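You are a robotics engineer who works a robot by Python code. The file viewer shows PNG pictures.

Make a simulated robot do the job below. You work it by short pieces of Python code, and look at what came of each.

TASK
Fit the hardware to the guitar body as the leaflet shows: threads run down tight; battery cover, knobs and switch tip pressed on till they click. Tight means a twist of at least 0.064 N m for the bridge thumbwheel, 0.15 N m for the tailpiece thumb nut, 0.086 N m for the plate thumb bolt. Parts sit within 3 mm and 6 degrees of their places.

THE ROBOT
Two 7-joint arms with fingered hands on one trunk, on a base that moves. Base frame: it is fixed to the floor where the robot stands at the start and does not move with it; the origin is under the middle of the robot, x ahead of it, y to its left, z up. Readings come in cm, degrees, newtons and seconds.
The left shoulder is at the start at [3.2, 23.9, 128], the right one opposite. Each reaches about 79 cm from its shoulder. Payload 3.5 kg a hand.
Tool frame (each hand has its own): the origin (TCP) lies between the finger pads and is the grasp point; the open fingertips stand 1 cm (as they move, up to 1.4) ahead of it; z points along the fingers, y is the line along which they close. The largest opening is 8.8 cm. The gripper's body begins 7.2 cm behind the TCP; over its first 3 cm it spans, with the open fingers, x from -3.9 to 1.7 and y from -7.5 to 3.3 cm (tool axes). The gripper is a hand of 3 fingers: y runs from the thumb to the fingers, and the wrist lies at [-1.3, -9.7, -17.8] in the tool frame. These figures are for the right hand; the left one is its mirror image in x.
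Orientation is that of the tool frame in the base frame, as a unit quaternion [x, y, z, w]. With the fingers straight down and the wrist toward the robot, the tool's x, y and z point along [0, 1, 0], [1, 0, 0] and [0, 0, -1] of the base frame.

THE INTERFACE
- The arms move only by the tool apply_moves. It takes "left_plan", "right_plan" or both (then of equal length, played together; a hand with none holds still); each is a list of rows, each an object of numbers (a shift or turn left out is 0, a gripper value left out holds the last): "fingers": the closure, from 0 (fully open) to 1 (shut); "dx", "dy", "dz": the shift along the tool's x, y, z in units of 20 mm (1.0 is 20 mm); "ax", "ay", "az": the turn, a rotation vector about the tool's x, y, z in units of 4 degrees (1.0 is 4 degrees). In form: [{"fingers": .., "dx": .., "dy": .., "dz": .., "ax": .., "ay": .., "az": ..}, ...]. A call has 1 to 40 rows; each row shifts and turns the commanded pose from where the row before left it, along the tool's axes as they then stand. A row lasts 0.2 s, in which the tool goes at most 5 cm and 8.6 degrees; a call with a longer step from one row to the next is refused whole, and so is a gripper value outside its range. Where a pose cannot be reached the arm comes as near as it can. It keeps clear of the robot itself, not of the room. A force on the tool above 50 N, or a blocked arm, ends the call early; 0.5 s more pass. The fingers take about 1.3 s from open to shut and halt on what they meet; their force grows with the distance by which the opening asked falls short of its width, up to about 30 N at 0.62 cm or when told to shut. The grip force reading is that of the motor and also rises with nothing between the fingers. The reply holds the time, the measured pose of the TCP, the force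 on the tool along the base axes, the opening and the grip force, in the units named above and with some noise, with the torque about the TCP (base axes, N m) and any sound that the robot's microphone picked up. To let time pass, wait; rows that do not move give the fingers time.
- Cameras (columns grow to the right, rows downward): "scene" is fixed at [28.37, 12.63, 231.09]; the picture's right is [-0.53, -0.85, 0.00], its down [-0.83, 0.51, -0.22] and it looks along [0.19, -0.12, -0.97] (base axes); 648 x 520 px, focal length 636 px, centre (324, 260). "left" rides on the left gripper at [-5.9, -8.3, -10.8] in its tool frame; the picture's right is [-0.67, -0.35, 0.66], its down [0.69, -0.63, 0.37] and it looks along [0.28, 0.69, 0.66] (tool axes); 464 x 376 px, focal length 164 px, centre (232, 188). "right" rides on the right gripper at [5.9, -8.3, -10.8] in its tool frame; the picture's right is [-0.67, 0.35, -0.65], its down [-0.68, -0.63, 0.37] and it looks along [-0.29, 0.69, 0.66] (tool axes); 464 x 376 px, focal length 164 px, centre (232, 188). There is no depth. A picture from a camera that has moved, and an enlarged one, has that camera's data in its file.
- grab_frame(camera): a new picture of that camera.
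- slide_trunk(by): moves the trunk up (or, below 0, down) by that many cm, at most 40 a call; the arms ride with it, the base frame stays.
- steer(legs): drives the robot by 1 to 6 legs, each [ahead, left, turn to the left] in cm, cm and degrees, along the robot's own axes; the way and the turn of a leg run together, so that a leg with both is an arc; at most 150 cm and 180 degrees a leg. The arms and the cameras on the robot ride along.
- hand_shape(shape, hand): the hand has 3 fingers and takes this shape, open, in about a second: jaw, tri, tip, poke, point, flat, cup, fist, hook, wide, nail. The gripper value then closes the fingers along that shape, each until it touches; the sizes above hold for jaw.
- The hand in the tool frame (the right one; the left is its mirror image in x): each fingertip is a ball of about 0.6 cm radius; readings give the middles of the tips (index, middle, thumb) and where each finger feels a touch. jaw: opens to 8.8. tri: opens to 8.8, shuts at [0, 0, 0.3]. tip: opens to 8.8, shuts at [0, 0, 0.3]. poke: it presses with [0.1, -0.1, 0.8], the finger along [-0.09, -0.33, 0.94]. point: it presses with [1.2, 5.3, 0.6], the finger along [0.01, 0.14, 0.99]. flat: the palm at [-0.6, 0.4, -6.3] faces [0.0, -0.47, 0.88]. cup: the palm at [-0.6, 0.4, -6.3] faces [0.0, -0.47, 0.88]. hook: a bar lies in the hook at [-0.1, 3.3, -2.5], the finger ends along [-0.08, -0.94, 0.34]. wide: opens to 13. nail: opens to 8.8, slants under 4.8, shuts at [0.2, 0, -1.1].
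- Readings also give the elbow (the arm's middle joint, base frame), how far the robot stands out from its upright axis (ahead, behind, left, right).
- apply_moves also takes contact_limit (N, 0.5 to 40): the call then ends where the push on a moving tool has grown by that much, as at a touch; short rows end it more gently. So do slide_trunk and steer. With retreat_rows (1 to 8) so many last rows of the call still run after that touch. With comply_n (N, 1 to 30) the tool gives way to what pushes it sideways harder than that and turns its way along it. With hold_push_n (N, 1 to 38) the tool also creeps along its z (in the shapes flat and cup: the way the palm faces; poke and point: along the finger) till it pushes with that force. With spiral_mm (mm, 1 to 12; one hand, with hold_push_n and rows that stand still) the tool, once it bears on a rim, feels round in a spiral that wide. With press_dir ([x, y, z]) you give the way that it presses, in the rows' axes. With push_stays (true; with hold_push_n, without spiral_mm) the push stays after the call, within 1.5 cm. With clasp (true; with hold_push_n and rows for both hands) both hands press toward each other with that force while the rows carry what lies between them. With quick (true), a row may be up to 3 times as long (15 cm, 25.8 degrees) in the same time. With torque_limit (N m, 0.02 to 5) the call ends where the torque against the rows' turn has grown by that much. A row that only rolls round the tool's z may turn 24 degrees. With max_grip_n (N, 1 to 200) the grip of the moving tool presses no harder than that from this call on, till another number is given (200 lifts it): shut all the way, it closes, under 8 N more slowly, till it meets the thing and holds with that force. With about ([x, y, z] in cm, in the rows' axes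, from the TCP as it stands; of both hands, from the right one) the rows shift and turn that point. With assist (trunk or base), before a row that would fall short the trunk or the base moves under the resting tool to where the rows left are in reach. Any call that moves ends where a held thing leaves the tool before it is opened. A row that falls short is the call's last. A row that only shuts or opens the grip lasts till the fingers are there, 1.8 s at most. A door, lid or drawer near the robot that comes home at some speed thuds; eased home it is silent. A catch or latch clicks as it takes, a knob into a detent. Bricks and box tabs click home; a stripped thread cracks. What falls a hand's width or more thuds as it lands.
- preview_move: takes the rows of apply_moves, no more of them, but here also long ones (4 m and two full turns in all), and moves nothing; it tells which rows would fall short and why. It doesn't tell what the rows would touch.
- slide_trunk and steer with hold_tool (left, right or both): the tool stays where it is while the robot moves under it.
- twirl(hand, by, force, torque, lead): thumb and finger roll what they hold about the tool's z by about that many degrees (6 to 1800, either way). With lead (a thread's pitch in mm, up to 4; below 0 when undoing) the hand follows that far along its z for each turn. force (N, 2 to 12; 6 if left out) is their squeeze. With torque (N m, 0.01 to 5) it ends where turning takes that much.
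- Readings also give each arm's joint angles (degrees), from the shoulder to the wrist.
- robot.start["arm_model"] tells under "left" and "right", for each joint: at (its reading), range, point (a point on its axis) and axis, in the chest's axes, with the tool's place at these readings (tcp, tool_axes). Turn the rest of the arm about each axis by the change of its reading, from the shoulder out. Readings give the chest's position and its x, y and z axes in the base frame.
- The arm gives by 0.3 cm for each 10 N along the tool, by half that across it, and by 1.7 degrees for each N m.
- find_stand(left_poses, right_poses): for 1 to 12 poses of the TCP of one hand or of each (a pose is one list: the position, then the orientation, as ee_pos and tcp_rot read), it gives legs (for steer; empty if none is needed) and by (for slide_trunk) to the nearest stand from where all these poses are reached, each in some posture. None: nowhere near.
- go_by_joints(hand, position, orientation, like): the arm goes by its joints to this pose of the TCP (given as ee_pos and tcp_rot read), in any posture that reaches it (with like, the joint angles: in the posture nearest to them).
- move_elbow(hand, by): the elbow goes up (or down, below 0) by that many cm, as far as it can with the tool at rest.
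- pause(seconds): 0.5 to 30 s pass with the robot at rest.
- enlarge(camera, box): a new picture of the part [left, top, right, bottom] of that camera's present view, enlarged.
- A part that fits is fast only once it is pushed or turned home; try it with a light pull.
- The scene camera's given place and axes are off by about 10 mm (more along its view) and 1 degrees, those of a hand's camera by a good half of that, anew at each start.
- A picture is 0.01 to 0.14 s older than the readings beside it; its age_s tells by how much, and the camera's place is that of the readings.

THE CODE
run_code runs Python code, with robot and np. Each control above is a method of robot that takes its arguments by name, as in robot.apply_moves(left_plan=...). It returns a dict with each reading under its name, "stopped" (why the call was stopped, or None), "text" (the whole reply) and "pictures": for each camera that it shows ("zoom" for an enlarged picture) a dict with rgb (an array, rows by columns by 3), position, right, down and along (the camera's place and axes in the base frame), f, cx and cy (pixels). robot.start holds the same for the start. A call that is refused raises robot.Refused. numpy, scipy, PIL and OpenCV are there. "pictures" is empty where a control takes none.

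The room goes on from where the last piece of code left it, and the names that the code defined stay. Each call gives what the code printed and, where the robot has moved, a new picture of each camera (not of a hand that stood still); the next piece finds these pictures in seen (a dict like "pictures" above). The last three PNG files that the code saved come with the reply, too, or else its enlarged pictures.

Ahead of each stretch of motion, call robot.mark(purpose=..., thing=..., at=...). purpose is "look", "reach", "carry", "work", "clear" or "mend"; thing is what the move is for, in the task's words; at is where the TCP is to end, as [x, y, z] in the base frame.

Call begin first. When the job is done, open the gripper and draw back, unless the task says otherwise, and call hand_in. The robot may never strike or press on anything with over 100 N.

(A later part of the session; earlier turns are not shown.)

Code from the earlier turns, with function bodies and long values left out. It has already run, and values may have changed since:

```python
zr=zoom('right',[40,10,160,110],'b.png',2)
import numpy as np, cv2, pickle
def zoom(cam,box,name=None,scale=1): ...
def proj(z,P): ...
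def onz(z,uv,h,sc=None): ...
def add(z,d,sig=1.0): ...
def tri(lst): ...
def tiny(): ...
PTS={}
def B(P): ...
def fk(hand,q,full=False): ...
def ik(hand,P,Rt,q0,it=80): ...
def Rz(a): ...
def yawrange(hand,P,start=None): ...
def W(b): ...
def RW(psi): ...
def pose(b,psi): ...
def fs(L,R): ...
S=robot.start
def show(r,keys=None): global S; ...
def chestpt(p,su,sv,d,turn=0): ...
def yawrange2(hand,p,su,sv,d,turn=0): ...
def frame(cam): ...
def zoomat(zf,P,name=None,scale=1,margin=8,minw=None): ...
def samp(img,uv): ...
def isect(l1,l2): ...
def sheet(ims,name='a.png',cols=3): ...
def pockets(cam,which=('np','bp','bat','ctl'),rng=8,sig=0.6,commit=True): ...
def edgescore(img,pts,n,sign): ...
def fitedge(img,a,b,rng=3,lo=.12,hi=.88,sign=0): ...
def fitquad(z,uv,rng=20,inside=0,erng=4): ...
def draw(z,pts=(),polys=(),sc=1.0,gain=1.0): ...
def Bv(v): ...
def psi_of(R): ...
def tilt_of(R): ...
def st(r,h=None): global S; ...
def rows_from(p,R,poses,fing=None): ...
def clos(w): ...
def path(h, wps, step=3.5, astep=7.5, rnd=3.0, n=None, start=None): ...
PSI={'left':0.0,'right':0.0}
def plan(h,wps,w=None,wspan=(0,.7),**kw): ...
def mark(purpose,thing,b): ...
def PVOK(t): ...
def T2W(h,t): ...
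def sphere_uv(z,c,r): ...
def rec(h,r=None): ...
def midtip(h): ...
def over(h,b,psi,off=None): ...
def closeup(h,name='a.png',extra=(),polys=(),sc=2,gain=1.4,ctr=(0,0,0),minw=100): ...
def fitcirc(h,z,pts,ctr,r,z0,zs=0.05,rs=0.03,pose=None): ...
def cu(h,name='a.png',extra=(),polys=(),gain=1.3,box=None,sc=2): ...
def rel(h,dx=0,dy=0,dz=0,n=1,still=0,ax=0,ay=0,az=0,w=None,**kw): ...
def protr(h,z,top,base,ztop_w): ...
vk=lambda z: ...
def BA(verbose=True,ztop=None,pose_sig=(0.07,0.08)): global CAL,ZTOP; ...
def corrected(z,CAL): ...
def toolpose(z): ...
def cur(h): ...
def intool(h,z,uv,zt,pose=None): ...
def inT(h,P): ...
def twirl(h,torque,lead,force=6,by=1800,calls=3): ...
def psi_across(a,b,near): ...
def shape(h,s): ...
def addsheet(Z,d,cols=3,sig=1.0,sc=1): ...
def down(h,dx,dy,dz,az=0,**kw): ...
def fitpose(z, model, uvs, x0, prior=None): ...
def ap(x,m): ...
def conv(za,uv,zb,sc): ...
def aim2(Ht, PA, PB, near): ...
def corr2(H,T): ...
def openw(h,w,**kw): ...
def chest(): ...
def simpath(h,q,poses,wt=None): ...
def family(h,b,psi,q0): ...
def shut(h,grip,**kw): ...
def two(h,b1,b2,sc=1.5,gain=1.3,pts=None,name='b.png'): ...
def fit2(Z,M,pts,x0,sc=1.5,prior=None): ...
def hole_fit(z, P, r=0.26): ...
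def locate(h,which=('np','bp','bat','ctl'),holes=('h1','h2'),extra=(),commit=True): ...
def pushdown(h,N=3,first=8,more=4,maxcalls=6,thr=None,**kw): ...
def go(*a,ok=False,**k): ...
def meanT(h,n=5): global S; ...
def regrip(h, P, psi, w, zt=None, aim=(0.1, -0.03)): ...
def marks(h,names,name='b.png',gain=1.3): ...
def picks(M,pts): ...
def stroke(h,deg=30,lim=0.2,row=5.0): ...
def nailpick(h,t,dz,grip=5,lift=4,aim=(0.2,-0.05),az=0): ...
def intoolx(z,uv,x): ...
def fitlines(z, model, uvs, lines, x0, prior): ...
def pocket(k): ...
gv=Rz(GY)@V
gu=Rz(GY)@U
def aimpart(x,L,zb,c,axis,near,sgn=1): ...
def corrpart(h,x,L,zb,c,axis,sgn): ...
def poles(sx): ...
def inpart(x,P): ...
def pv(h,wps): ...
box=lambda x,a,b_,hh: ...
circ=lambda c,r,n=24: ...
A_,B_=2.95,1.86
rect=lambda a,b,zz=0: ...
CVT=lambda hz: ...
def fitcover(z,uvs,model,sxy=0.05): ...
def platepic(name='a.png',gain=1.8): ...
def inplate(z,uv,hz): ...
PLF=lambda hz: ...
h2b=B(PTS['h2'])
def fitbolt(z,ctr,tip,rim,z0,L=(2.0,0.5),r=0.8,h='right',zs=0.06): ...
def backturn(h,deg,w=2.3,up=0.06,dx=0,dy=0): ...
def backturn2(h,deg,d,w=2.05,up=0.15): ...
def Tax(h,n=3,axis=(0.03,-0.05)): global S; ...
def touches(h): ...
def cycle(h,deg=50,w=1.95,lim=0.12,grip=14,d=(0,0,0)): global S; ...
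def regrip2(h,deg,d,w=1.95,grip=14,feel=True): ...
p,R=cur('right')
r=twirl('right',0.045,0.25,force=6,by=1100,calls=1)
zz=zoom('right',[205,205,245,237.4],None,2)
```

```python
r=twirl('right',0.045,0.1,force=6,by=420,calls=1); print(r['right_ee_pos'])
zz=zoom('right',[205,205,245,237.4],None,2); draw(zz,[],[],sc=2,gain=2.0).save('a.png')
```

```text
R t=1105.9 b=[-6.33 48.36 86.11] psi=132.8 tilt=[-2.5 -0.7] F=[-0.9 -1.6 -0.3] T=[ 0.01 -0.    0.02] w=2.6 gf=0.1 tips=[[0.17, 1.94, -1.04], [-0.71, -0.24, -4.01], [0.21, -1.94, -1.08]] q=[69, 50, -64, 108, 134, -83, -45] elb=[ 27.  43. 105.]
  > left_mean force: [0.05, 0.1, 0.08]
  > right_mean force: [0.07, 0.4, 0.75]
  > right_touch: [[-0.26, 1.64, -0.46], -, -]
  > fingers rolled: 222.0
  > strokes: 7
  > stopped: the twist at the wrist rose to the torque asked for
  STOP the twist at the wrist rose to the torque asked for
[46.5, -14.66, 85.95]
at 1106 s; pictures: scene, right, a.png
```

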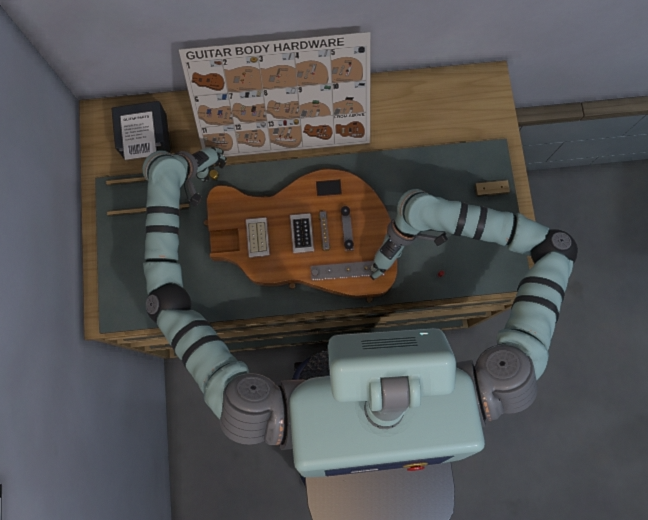

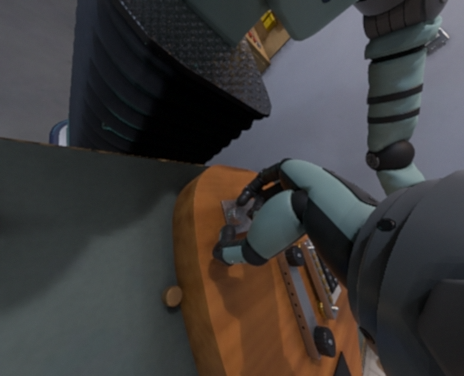

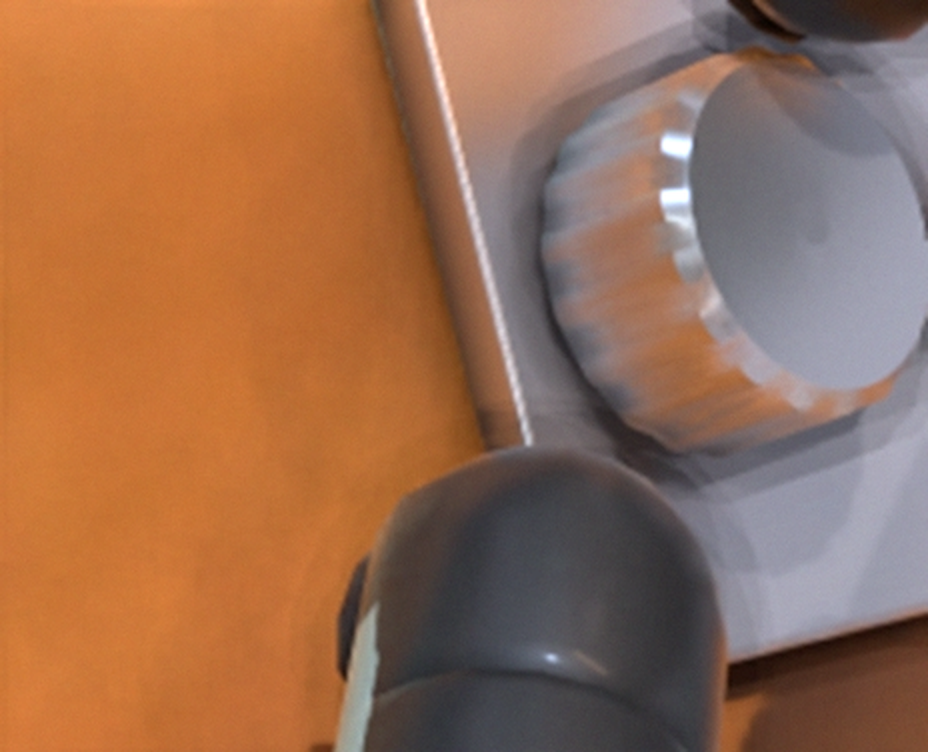

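```python
PSI['right']=psi_of(cur('right')[1]); b0=B(cur('right')[0])
AX2=np.r_[PTS['h2'][:2],86.58]
xy=over('right',B(AX2),50,(0.03,-0.03))
mark('reach','thumb bolt',(*xy,86.8))
go('right',[(b0[0]-0.2,b0[1],87.6,130),(*xy,89.0,50)],rnd=0.7,step=2,astep=8)
shape('right','tri')
go('right',[(*xy,87.7,50)],w=2.05,wspan=(0,.6),n=6)
zz=zoom('right',[195,195,250,239.5],None,2); draw(zz,[],[proj(zz,circ(AX2,.72))],sc=2,gain=1.8).save('a.png')
M=marks('right',['qsA','qsB','qNR','tN'],gain=1.4)
```

```text
R t=1108.9 b=[-7.24 48.58 88.88] psi=50.0 tilt=[-0.2  0.2] F=[ 0.3 -0.4  0.1] T=[-0.01  0.02  0.03] w=2.51 gf=0.1 tips=[[0.17, 1.94, -1.08], [-0.71, -0.24, -4.01], [0.21, -1.94, -1.08]] q=[68, 58, -66, 138, 69, -76, 70] elb=[ 30.  42. 107.]
  > right joints allow a turn about the tool's z of: [60.0, -290.0]
R t=1109.8 b=[-7.22 48.58 88.88] psi=50.1 tilt=[-0.2  0.2] F=[ 0.1 -0.4 -0.1] T=[ 0.01  0.04 -0.01] w=7.97 gf=0.1 tips=[[0.77, 4.83, 0.35], [-0.83, 4.39, 0.37], [0.08, -4.87, 0.26]] q=[68, 58, -66, 138, 69, -76, 70] elb=[ 30.  42. 107.]
R t=1111.6 b=[-7.22 48.51 87.78] psi=50.2 tilt=[0.4 0.1] F=[-0.2  0.5  0.2] T=[-0.01  0.   -0.01] w=2.08 gf=0.0 tips=[[0.72, 1.52, 0.33], [-0.65, 1.6, 0.35], [0.0, -1.72, 0.18]] q=[67, 57, -67, 137, 67, -76, 70] elb=[ 30.  42. 106.]
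  > right joints allow a turn about the tool's z of: [60.0, -290.0]
at 1112 s; pictures: scene, right, a.png, b.png
```

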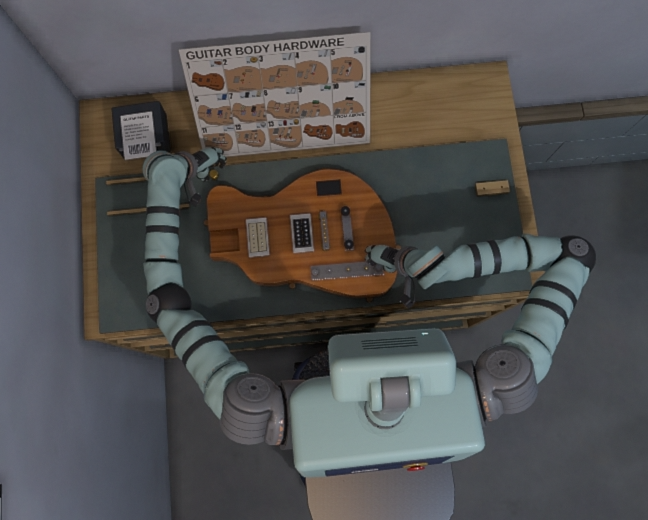

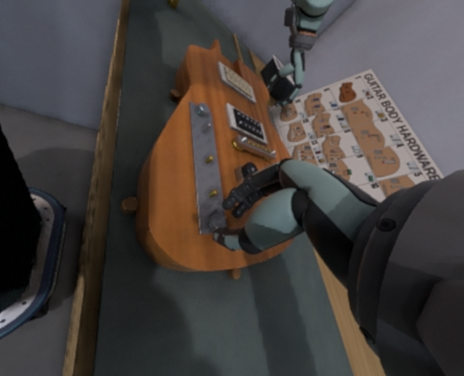

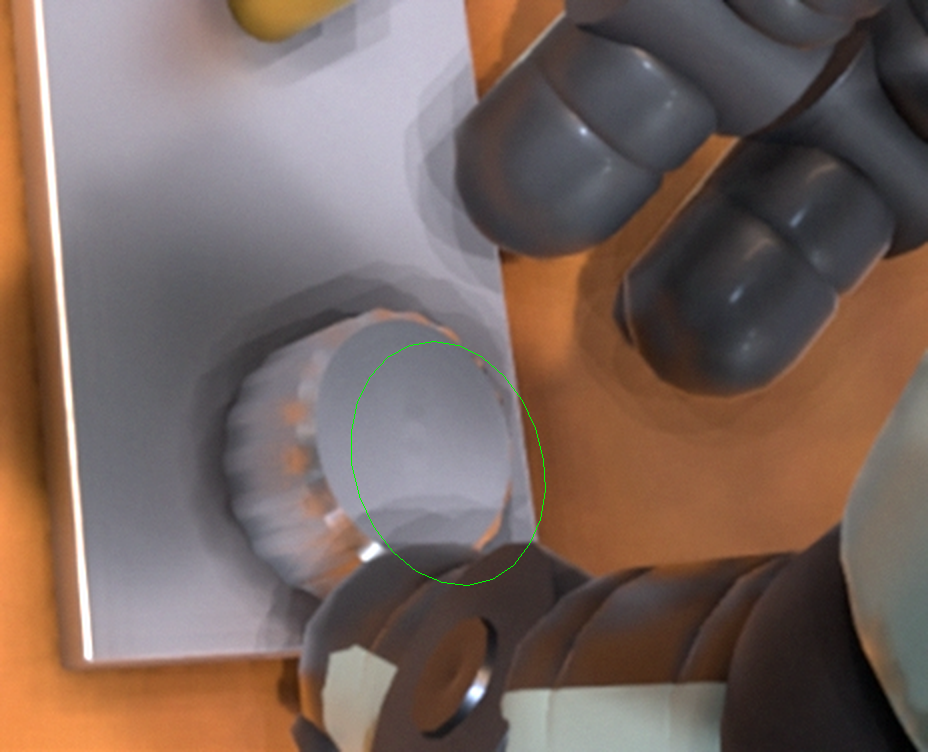

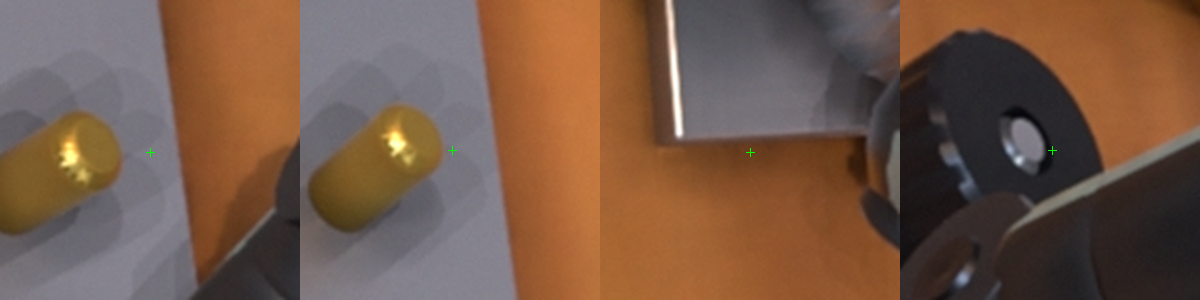

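```python
zs2=zoom('scene',[295,225,403,311.7],None,2)
draw(zs2,[proj(zs2,PTS[k])[0] for k in ['qsA','qsB','qsC','qFL','qNL','tN','bN','b1top']],sc=2,gain=1.4).save('a.png')
zs3=zoom('scene',[190,150,410,326.5],None,2)
draw(zs3,[proj(zs3,PTS[k])[0] for k in ['qsA','qsB','qsC','qFL','qNL','tN','bN','tF','bF','b1top']],[proj(zs3,CVT_) for CVT_ in [np.array([pocket('bat')+a*gu+b*gv+np.array([0,0,.25]) for a,b,_ in rect(A_,B_)])]],sc=2,gain=1.4).save('b.png')
```

```text
at 1112 s; pictures: a.png, b.png
```

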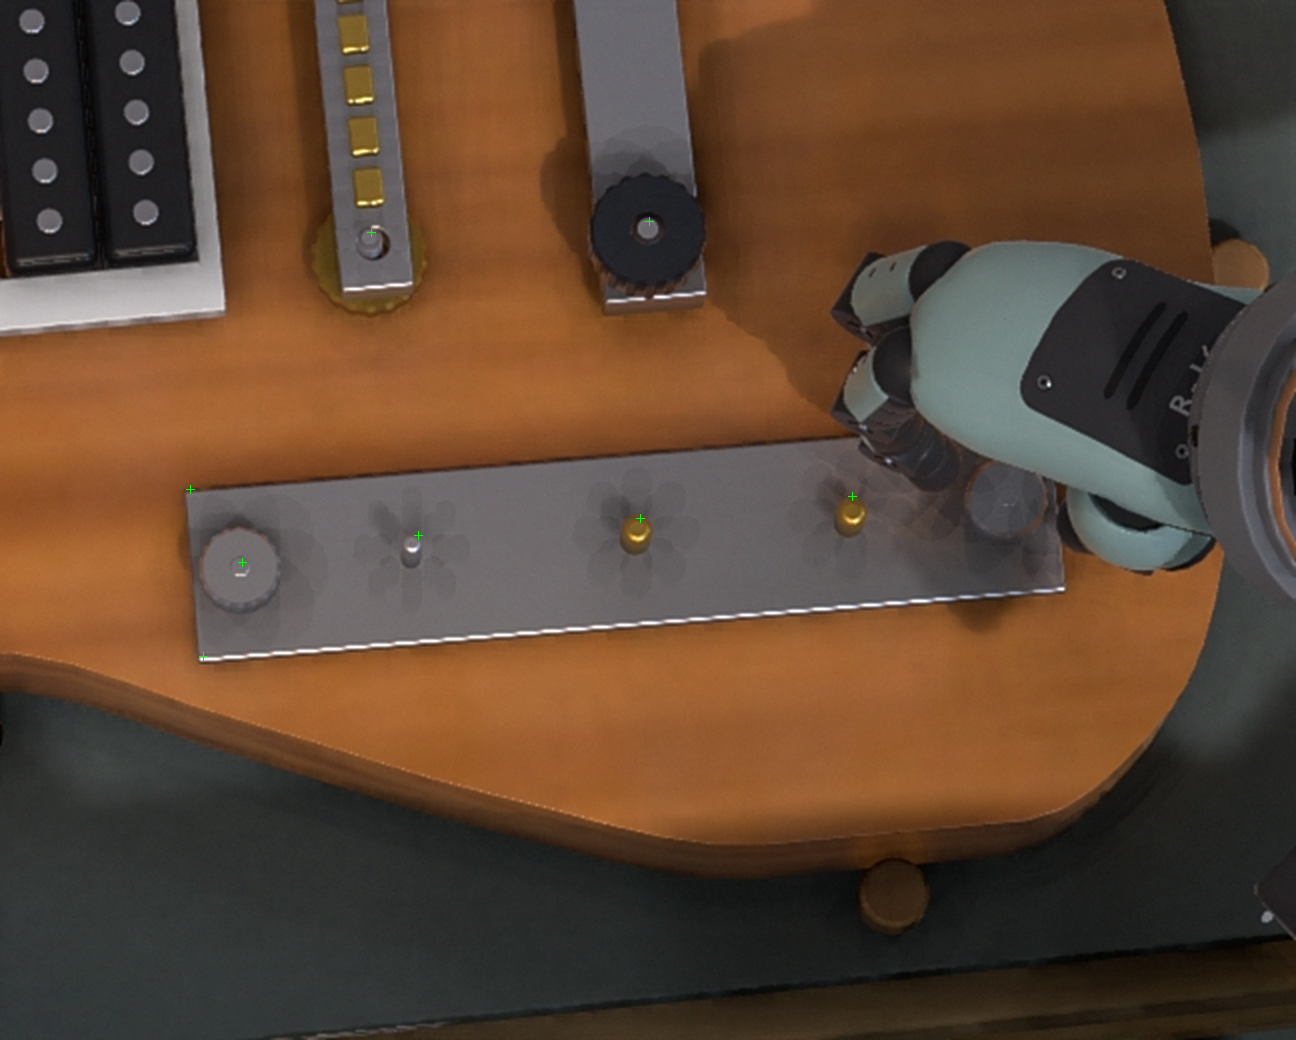

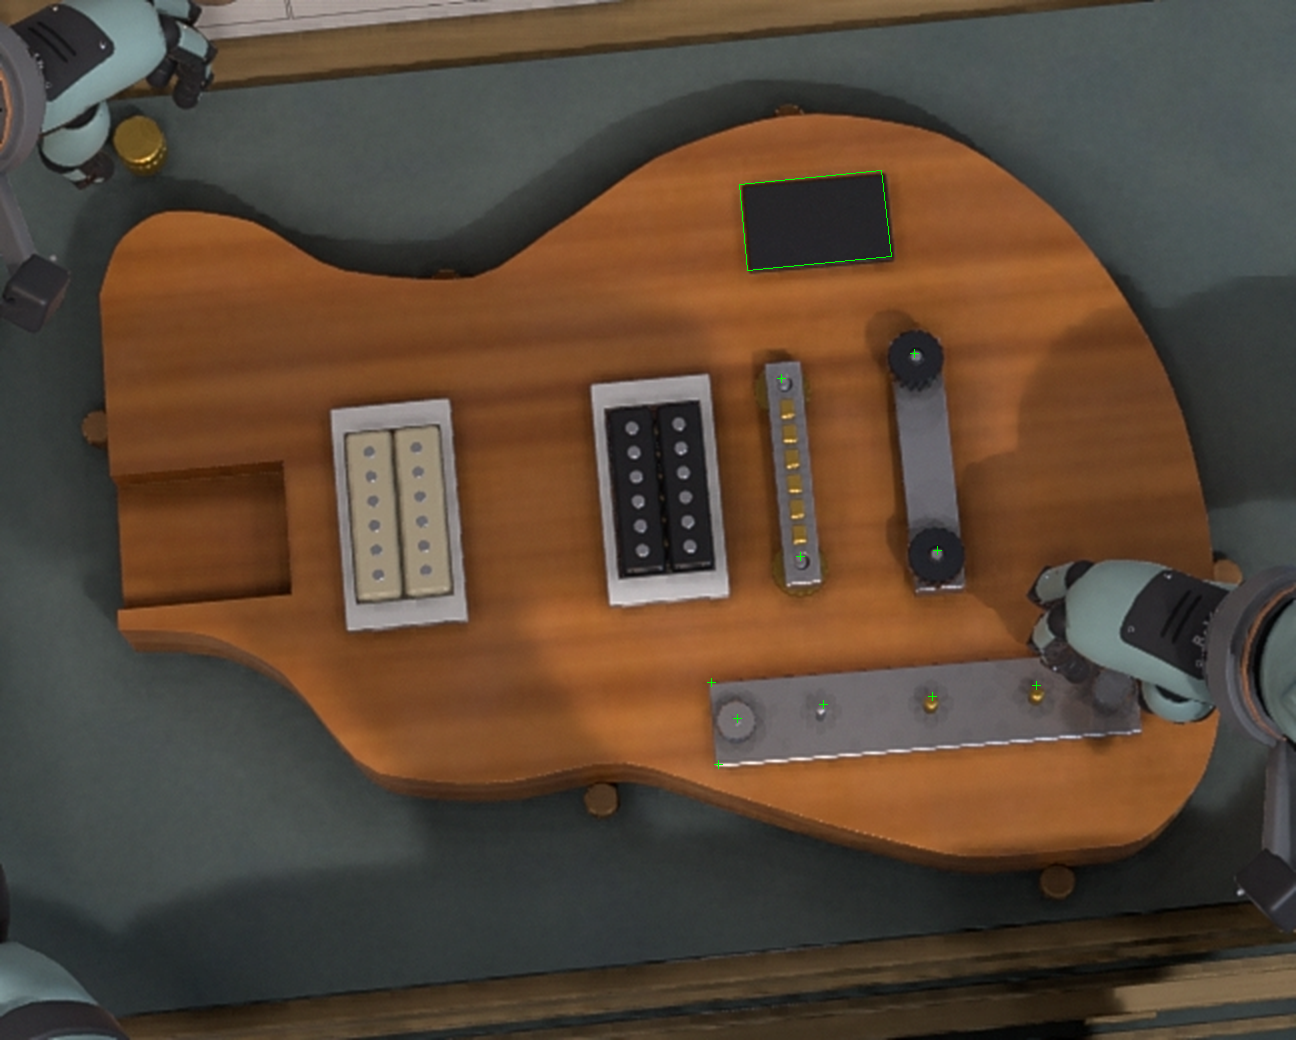

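```python
def shiftmap(pairs,names):
    A=np.array([onz(zs2,a,PTS[k][2]) for k,a,b in pairs])[:,:2]; Bb=np.array([onz(zs2,b,PTS[k][2]) for k,a,b in pairs])[:,:2]
    a0,b0=A.mean(0),Bb.mean(0); H=(A-a0).T@(Bb-b0); th=np.arctan2(H[0,1]-H[1,0],H[0,0]+H[1,1]); R2=np.array([[np.cos(th),-np.sin(th)],[np.sin(th),np.cos(th)]])
    print('turn',np.degrees(th),'res',np.abs((A-a0)@R2.T+b0-Bb).max())
    for n in names: o=PTS[n].copy(); PTS[n]=np.r_[R2@(o[:2]-a0)+b0,o[2]]; print(n,B(PTS[n]).round(2),(B(PTS[n])-B(o))[:2].round(2))
PTS0={k:v.copy() for k,v in PTS.items()}
shiftmap([('qNL',(204,656),(200,659)),('qFL',(188,489),(186,491)),('qNR',(1067,570),(1064,589)),('qsA',(852,494),(850,511)),('qsB',(638,515),(636,528)),('qsC',(415,534),(412,544))],['qNL','qFL','qNR','qFR','qsA','qsB','qsC','qh1','qh2'])
shiftmap([('tN',(650,221),(648,229)),('bN',(370,232),(369,237)),('b1top',(242,562),(240,567)),('tN',(1225,480),(1222,492))],['tN','tF','bN','bF','h1','h2','b1top'])
locate('right',which=(),holes=(),extra=picks(M,[(95,146),(416,135),(678,139),(1025,135)]),commit=False)
for hz in (86.55,86.62): P=onz(zz,(414,440),hz); print(B(P),inT('right',P))
print(B(onz(zs2,(1008,500),86.58)))
tiny()
```

```text
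turn -1.1215779276750453 res 0.03323929520487923
qNL [-23.25  46.8   85.7 ] [-0.1  -0.07]
qFL [-23.12  50.11  85.8 ] [-0.04 -0.07]
qNR [-6.33 46.43 85.83] [-0.11 -0.4 ]
qFR [-6.26 49.78 85.83] [-0.04 -0.4 ]
qsA [-10.39  48.17  86.97] [-0.07 -0.32]
qsB [-14.53  48.25  86.85] [-0.07 -0.24]
qsC [-18.85  48.37  87.26] [-0.07 -0.15]
qh1 [-22.23  48.45  85.76] [-0.07 -0.08]
qh2 [-7.27 48.13 85.83] [-0.07 -0.38]
turn -0.40217787161969437 res 0.022212254060825387
tN [-13.71  53.99  87.88] [-0.04 -0.15]
tF [-13.65  62.15  87.9 ] [ 0.02 -0.15]
bN [-19.11  54.43  87.56] [-0.03 -0.11]
bF [-19.05  61.82  87.56] [ 0.02 -0.11]
h1 [-22.27  48.37  85.47] [-0.08 -0.09]
h2 [-7.29 48.24 85.47] [-0.08 -0.2 ]
b1top [-22.28  48.38  86.62] [-0.08 -0.09]
locate right 4 corr [ 0.098 -0.009 -0.018 -0.028  0.03   0.019] res {'qsA': 3.2, 'qsB': 1.9, 'qNR': 0.2, 'tN': 3.5}
[-7.349 48.337 86.55 ] [ 0.285 -0.025  1.312]
[-7.334 48.282 86.62 ] [ 0.317 -0.073  1.242]
[-7.273 48.183 86.58 ]
at 1112 s; pictures: t.png
```

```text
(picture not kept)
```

```python
rel('right',dx=0.26,dy=-0.04,dz=0.85,n=2)
pushdown('right',1.5,first=4,more=2,maxcalls=4)
robot.apply_moves(right_plan=[{'dz':-0.035}])
shut('right',14)
zz=zoom('right',[200,198,250,238.5],None,2); draw(zz,[],[],sc=2,gain=2.0).save('a.png')
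```

```text
R t=1112.4 b=[-7.08 48.26 87.17] psi=50.2 tilt=[0.3 0. ] F=[-0.  -0.2 -0.4] T=[ 0.01  0.   -0.01] w=1.95 gf=0.3 tips=[[0.68, 1.55, 0.35], [-0.65, 1.6, 0.35], [0.0, -1.66, 0.36]] q=[66, 56, -68, 137, 65, -76, 70] elb=[ 30.  41. 106.]
  > right joints allow a turn about the tool's z of: [60.0, -290.0]
R t=1114.7 b=[-7.23 48.31 86.88] psi=50.3 tilt=[0.3 0. ] F=[-0.6 -0.1  1.4] T=[0.03 0.01 0.01] w=1.96 gf=0.0 tips=[[0.75, 1.65, 0.32], [-0.65, 1.6, 0.35], [0.0, -1.66, 0.36]] q=[66, 56, -68, 137, 65, -76, 70] elb=[ 30.  42. 106.]
  > left_mean force: [0.34, -0.02, 0.36]
  > right_mean force: [0.1, 0.54, 0.88]
  > right_touch: [[0.9, 1.69, 0.97], -, -]
  > right joints allow a turn about the tool's z of: [60.0, -290.0]
R t=1116.6 b=[-7.08 48.22 86.8 ] psi=50.2 tilt=[0.5 0.1] F=[ 1.9 -1.5 -0.3] T=[-0.01  0.02  0.01] w=0.95 gf=13.9 tips=[[0.71, 0.9, 0.28], [-0.77, 0.74, 0.28], [-0.02, -1.03, 0.13]] q=[65, 56, -68, 137, 65, -76, 70] elb=[ 30.  41. 106.]
  > left_mean force: [0.01, -0.11, -0.03]
  > right_mean force: [-0.13, -0.03, 1.2]
  > right_touch: [[0.51, 0.71, 0.45], [-0.48, 0.6, 0.43], [0.01, -0.66, 0.13]]
  > right joints allow a turn about the tool's z of: [60.0, -290.0]
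at 1117 s; pictures: scene, right, a.png
```

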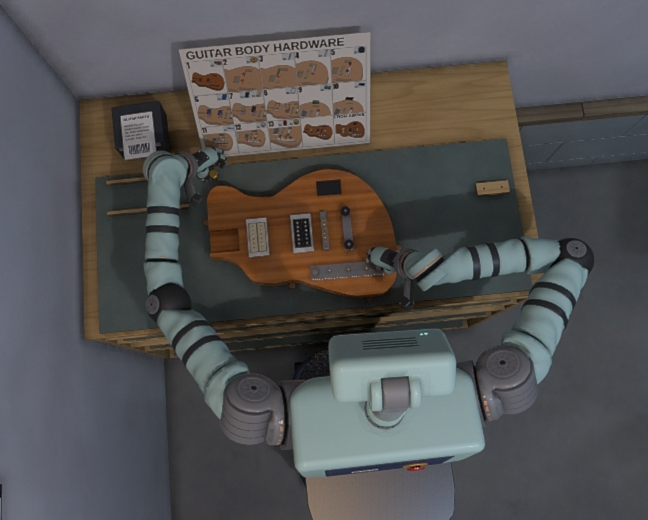

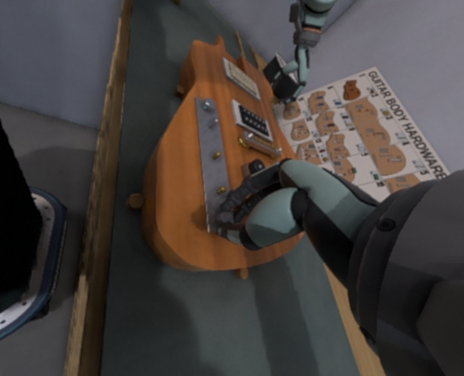

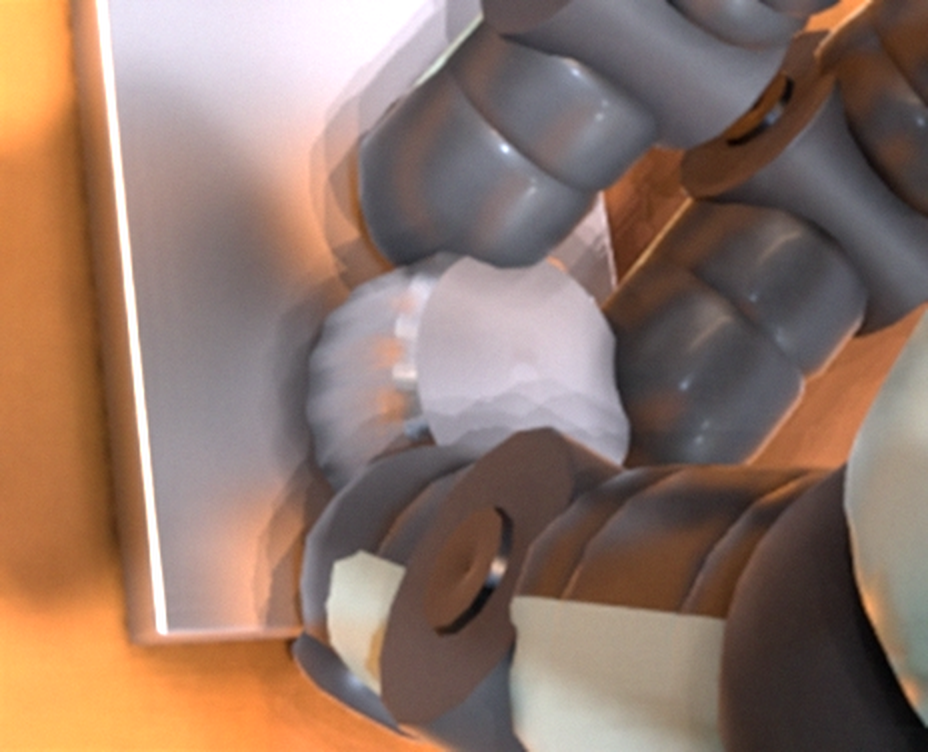

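```python
mark('work','thumb bolt',(*B(cur('right')[0])[:2],86.8))
r=stroke('right',25,0.15)
Tm=Tax('right',2)
zz=zoom('right',[200,198,250,238.5],None,2); draw(zz,[],[],sc=2,gain=2.0).save('a.png')
```

```text
R t=1118.0 b=[-7.24 48.2  86.91] psi=24.9 tilt=[0.1 0.1] F=[ 2.9 -0.8  0.5] T=[ 0.01 -0.03  0.04] w=0.79 gf=13.9 tips=[[0.69, 0.86, 0.26], [-0.69, 0.95, 0.28], [-0.28, -1.21, 0.2]] q=[66, 49, -70, 140, 65, -103, 110] elb=[ 27.  43. 104.]
  > right_touch: [[0.56, 0.48, 0.3], [-0.35, 0.58, 0.4], [-0.22, -0.77, 0.16]]
  > right joints allow a turn about the tool's z of: [30.0, -320.0]
Tz [0.04 0.04 0.06] mean 0.047 F tool [-1.407 -2.259 -0.629] gf 14.1 [[0.69, 0.86, 0.26], [-0.69, 0.95, 0.28], [-0.19, -1.25, 0.13]] [[0.51, 0.6, 0.26], [-0.45, 0.62, 0.43], [-0.18, -0.74, 0.34]]
at 1119 s; pictures: scene, right, a.png
```

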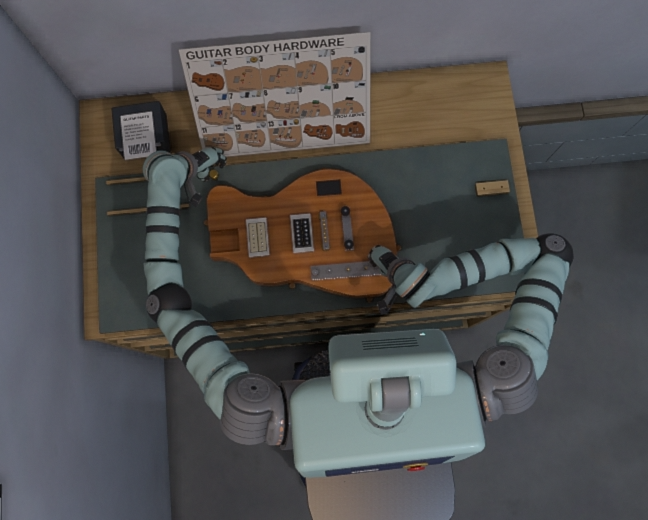

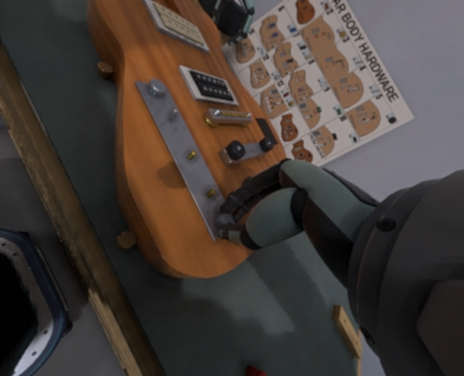

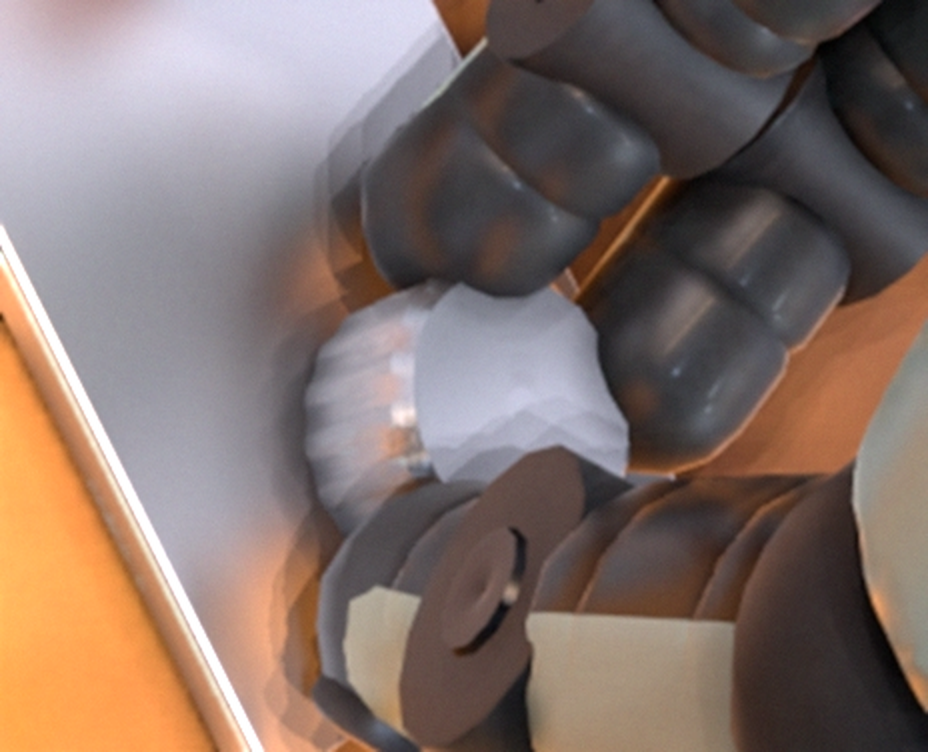

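```python
r=st(robot.apply_moves(right_plan=[{'az':1.25,'dy':-0.012,'dx':-0.003}]*4,torque_limit=0.11),'right'); PSI['right']=psi_of(cur('right')[1])
Tm=Tax('right',2)
zz=zoom('right',[200,198,250,238.5],None,2); draw(zz,[],[],sc=2,gain=2.0).save('a.png')
```

```text
R t=1120.5 b=[-7.24 48.19 86.83] psi=5.0 tilt=[ 0. -0.] F=[ 0.  -1.5 -0.1] T=[0.04 0.04 0.14] w=0.81 gf=14.4 tips=[[0.67, 0.87, 0.27], [-0.76, 0.9, 0.1], [-0.13, -0.94, 0.16]] q=[70, 42, -74, 139, 77, -128, 144] elb=[ 23.  45. 103.]
  > right_touch: [[0.52, 0.68, 0.47], [-0.47, 0.66, 0.49], [-0.13, -0.71, 0.23]]
  > right joints allow a turn about the tool's z of: [10.0, -340.0]
Tz [0.14 0.17 0.16] mean 0.157 F tool [ 0.381 -1.208 -0.886] gf 13.7 [[0.67, 0.87, 0.27], [-0.76, 0.9, 0.1], [-0.13, -0.94, 0.16]] [[0.48, 0.73, 0.46], [-0.53, 0.64, 0.49], [-0.07, -0.67, 0.14]]
at 1121 s; pictures: scene, right, a.png
```

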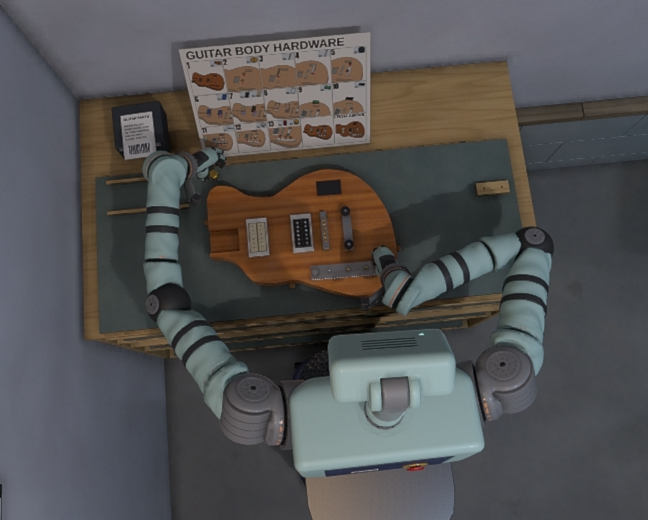

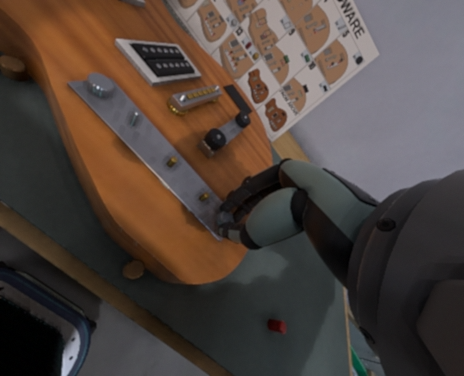

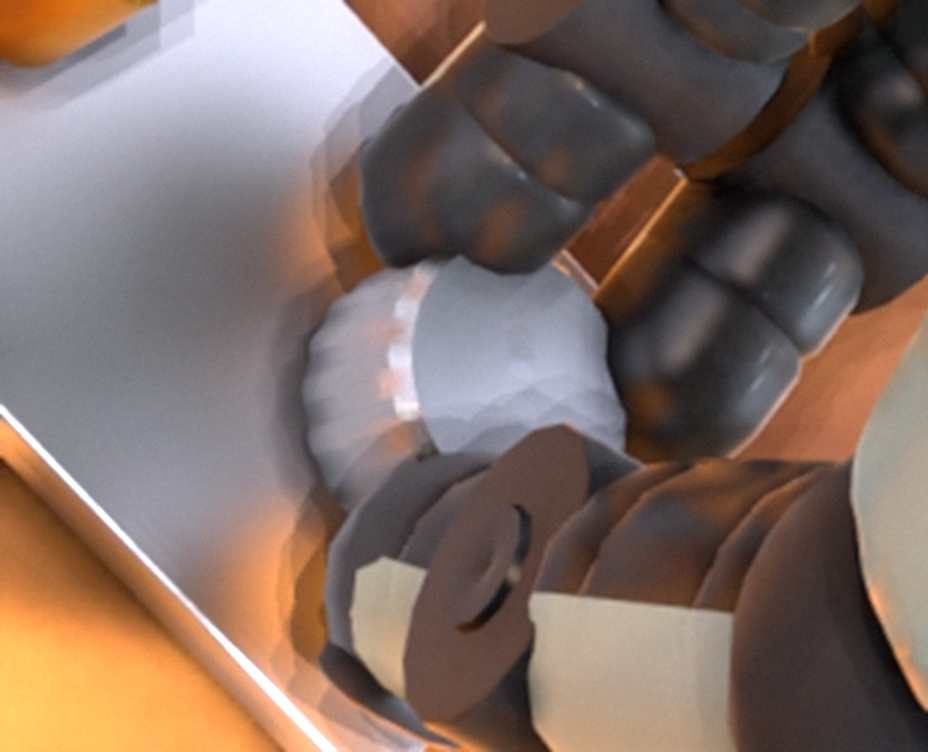

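```python
r=st(robot.apply_moves(right_plan=[{'az':1.0,'dz':-0.04},{'dx':0},{'dx':0}]),'right'); PSI['right']=psi_of(cur('right')[1])
Tm=Tax('right',2)
tiny()
```

```text
R t=1122.2 b=[-7.07 48.16 86.94] psi=1.0 tilt=[ 0.1 -0.1] F=[ 2.4 -0.7  0.1] T=[ 0.04 -0.01  0.12] w=0.73 gf=13.5 tips=[[0.84, 0.92, 0.33], [-0.72, 0.82, 0.36], [-0.13, -1.07, 0.15]] q=[72, 41, -75, 138, 81, -132, 152] elb=[ 22.  46. 104.]
  > left_mean force: [-0.1, 0.15, -0.47]
  > right_mean force: [-3.07, -2.39, 0.28]
  > right_touch: [[0.62, 0.64, 0.23], [-0.35, 0.63, 0.65], [0.02, -0.69, 0.13]]
  > right joints allow a turn about the tool's z of: [10.0, -340.0]
Tz [0.12 0.15 0.1 ] mean 0.123 F tool [-2.039 -1.423 -0.135] gf 13.9 [[0.84, 0.92, 0.33], [-0.79, 0.84, 0.28], [-0.13, -1.07, 0.15]] [[0.64, 0.67, 0.29], [-0.55, 0.49, 0.37], [0.03, -0.68, 0.19]]
at 1123 s; pictures: scene, right, t.png
```

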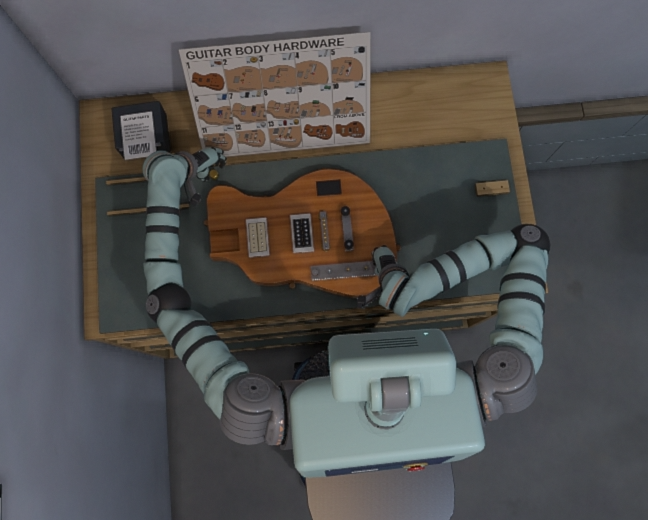

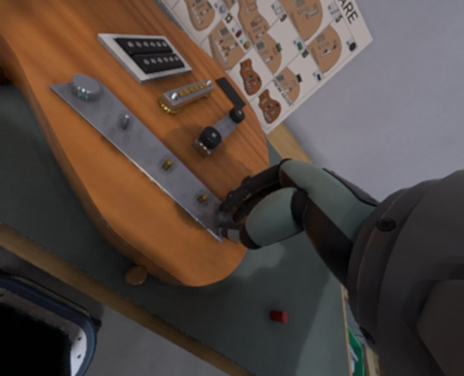

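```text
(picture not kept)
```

```python
mark('clear','thumb bolt',(-7.2,48.2,89))
openw('right',2.2); print(S['right_wrist_torque'])
rb=B(PTS['red']); print(rb); b0=B(cur('right')[0])
xy=over('right',rb,40,(0.0,-0.03))
mark('reach','switch tip',(*xy,82.55))
go('right',[(b0[0],b0[1],89.5,6),(xy[0]-2,xy[1]+0.3,89.3,38),(*xy,85.0,40)],rnd=1.5)
zr=zoom('right',[185,195,262,257.4],None,2); draw(zr,[],[proj(zr,circ(PTS['red'],.6)),proj(zr,circ(np.r_[PTS['red'][:2],81.36],.6))],sc=2,gain=1.8).save('a.png')
zs2=zoom('scene',[295,225,403,311.7],None,2)
draw(zs2,[proj(zs2,PTS[k])[0] for k in ['qsA','qsB','qsC','qFL','qNL','qNR','qFR','tN','bN','b1top']],sc=2,gain=1.4).save('b.png')
```

```text
R t=1125.2 b=[-7.17 48.22 86.96] psi=0.7 tilt=[ 0.1 -0.1] F=[ 0.6 -0.3  0.4] T=[ 0.   -0.01 -0.03] w=2.21 gf=0.1 tips=[[0.7, 1.71, 0.25], [-0.75, 1.71, 0.3], [0.08, -1.8, 0.18]] q=[72, 41, -75, 138, 82, -132, 152] elb=[ 22.  45. 104.]
  > left_mean force: [0.0, 0.04, -0.18]
  > right_mean force: [-0.54, -0.07, -0.16]
  > right joints allow a turn about the tool's z of: [10.0, -340.0]
[-0.01, 0.0, -0.03]
[ 7.731 45.804 83.035]
Traceback (most recent call last):
  File "code218", line 7, in <module>
    go('right',[(b0[0],b0[1],89.5,6),(xy[0]-2,xy[1]+0.3,89.3,38),(*xy,85.0,40)],rnd=1.5)
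    ~~^^^^^^^^^^^^^^^^^^^^^^^^^^^^^^^^^^^^^^^^^^^^^^^^^^^^^^^^^^^^^^^^^^^^^^^^^^^^^^^^^^
  File "code69", line 4, in go
    r=_go(*a,**k)
  File "code19", line 7, in go
    if not PVOK(pv): raise RuntimeError('PREVIEW '+pv)
                     ^^^^^^^^^^^^^^^^^^^^^^^^^^^^^^^^^
RuntimeError: PREVIEW right hand would fall short: row 3, 4, 5, 6, 7, 8, 9 (row 3: joint 4, 6 at its end (1 is at the shoulder); short by 0.6 cm and 2.0 degrees; another posture of the arm reaches the last pose; with assist the robot looks for a place from which the rows are in reach)
right fingertips at the last pose, as now bent (base frame): [[39.8, -25.1, 84.6], [40.1, -26.5, 84.6], [36.6, -26.7, 84.7]]
at 1125 s; pictures: scene, right, 1400_zoom.png
```

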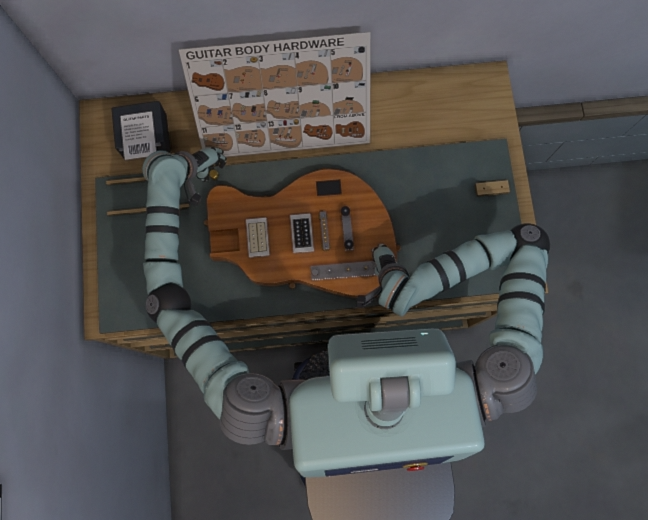

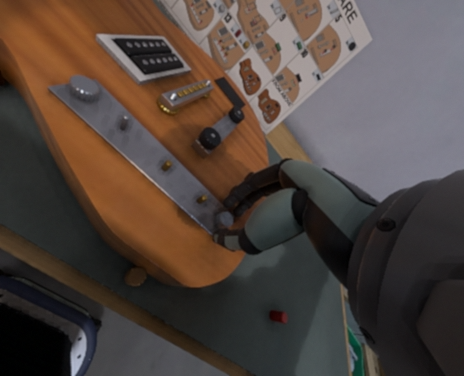

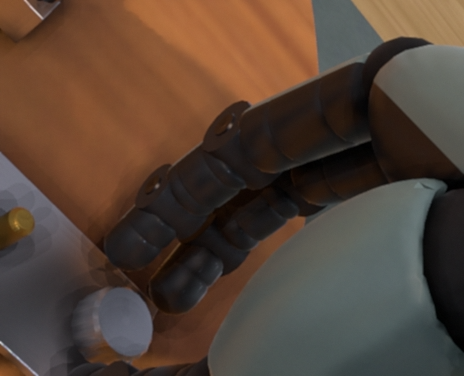

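```python
for ps in (55,70,85,100):
    pv('right',[(b0[0],b0[1],89.3,22),(xy[0]-5,xy[1]+1,89.3,ps-5),(*xy,85.0,ps),(*xy,82.5,ps),(*xy,88,ps),(-16,48.3,91,ps),(-18.85,48.37,87.3,ps)])
```

```text
(-18.85, 48.37, 87.3, 55) 13 every row is in reach
(-18.85, 48.37, 87.3, 70) 14 every row is in reach
(-18.85, 48.37, 87.3, 85) 16 every row is in reach
(-18.85, 48.37, 87.3, 100) 17 every row is in reach
at 1125 s; pictures: scene
```

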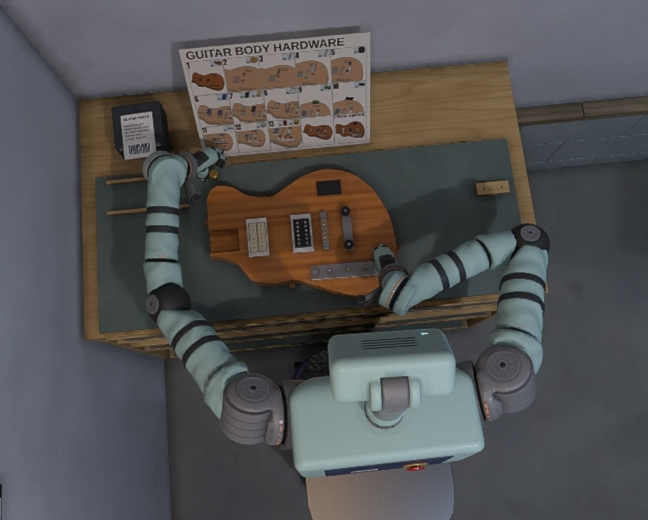

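```python
xy=over('right',rb,60,(0.0,-0.03))
go('right',[(b0[0],b0[1],89.3,22),(xy[0]-4,xy[1]+0.7,89.3,56),(*xy,85.0,60)],rnd=1.5)
zr=zoom('right',[185,195,262,257.4],None,2); draw(zr,[],[proj(zr,circ(PTS['red'],.6)),proj(zr,circ(np.r_[PTS['red'][:2],81.36],.6))],sc=2,gain=1.8).save('a.png')
zs2=zoom('scene',[295,225,403,311.7],None,2)
draw(zs2,[proj(zs2,PTS[k])[0] for k in ['qsA','qsB','qsC','qFL','qNL','qNR','qFR','tN','bN','b1top']],sc=2,gain=1.4).save('b.png')
```

```text
R t=1128.0 b=[ 7.55 45.83 85.18] psi=60.1 tilt=[-0.1  0.2] F=[ 0.4  0.7 -0.4] T=[-0.01 -0.   -0.01] w=2.21 gf=0.1 tips=[[0.7, 1.71, 0.25], [-0.75, 1.71, 0.3], [0.08, -1.8, 0.18]] q=[9, 22, 7, 138, 104, -131, 20] elb=[22. 20. 84.]
  > right joints allow a turn about the tool's z of: [20.0, -250.0]
at 1128 s; pictures: scene, right, a.png, b.png
```

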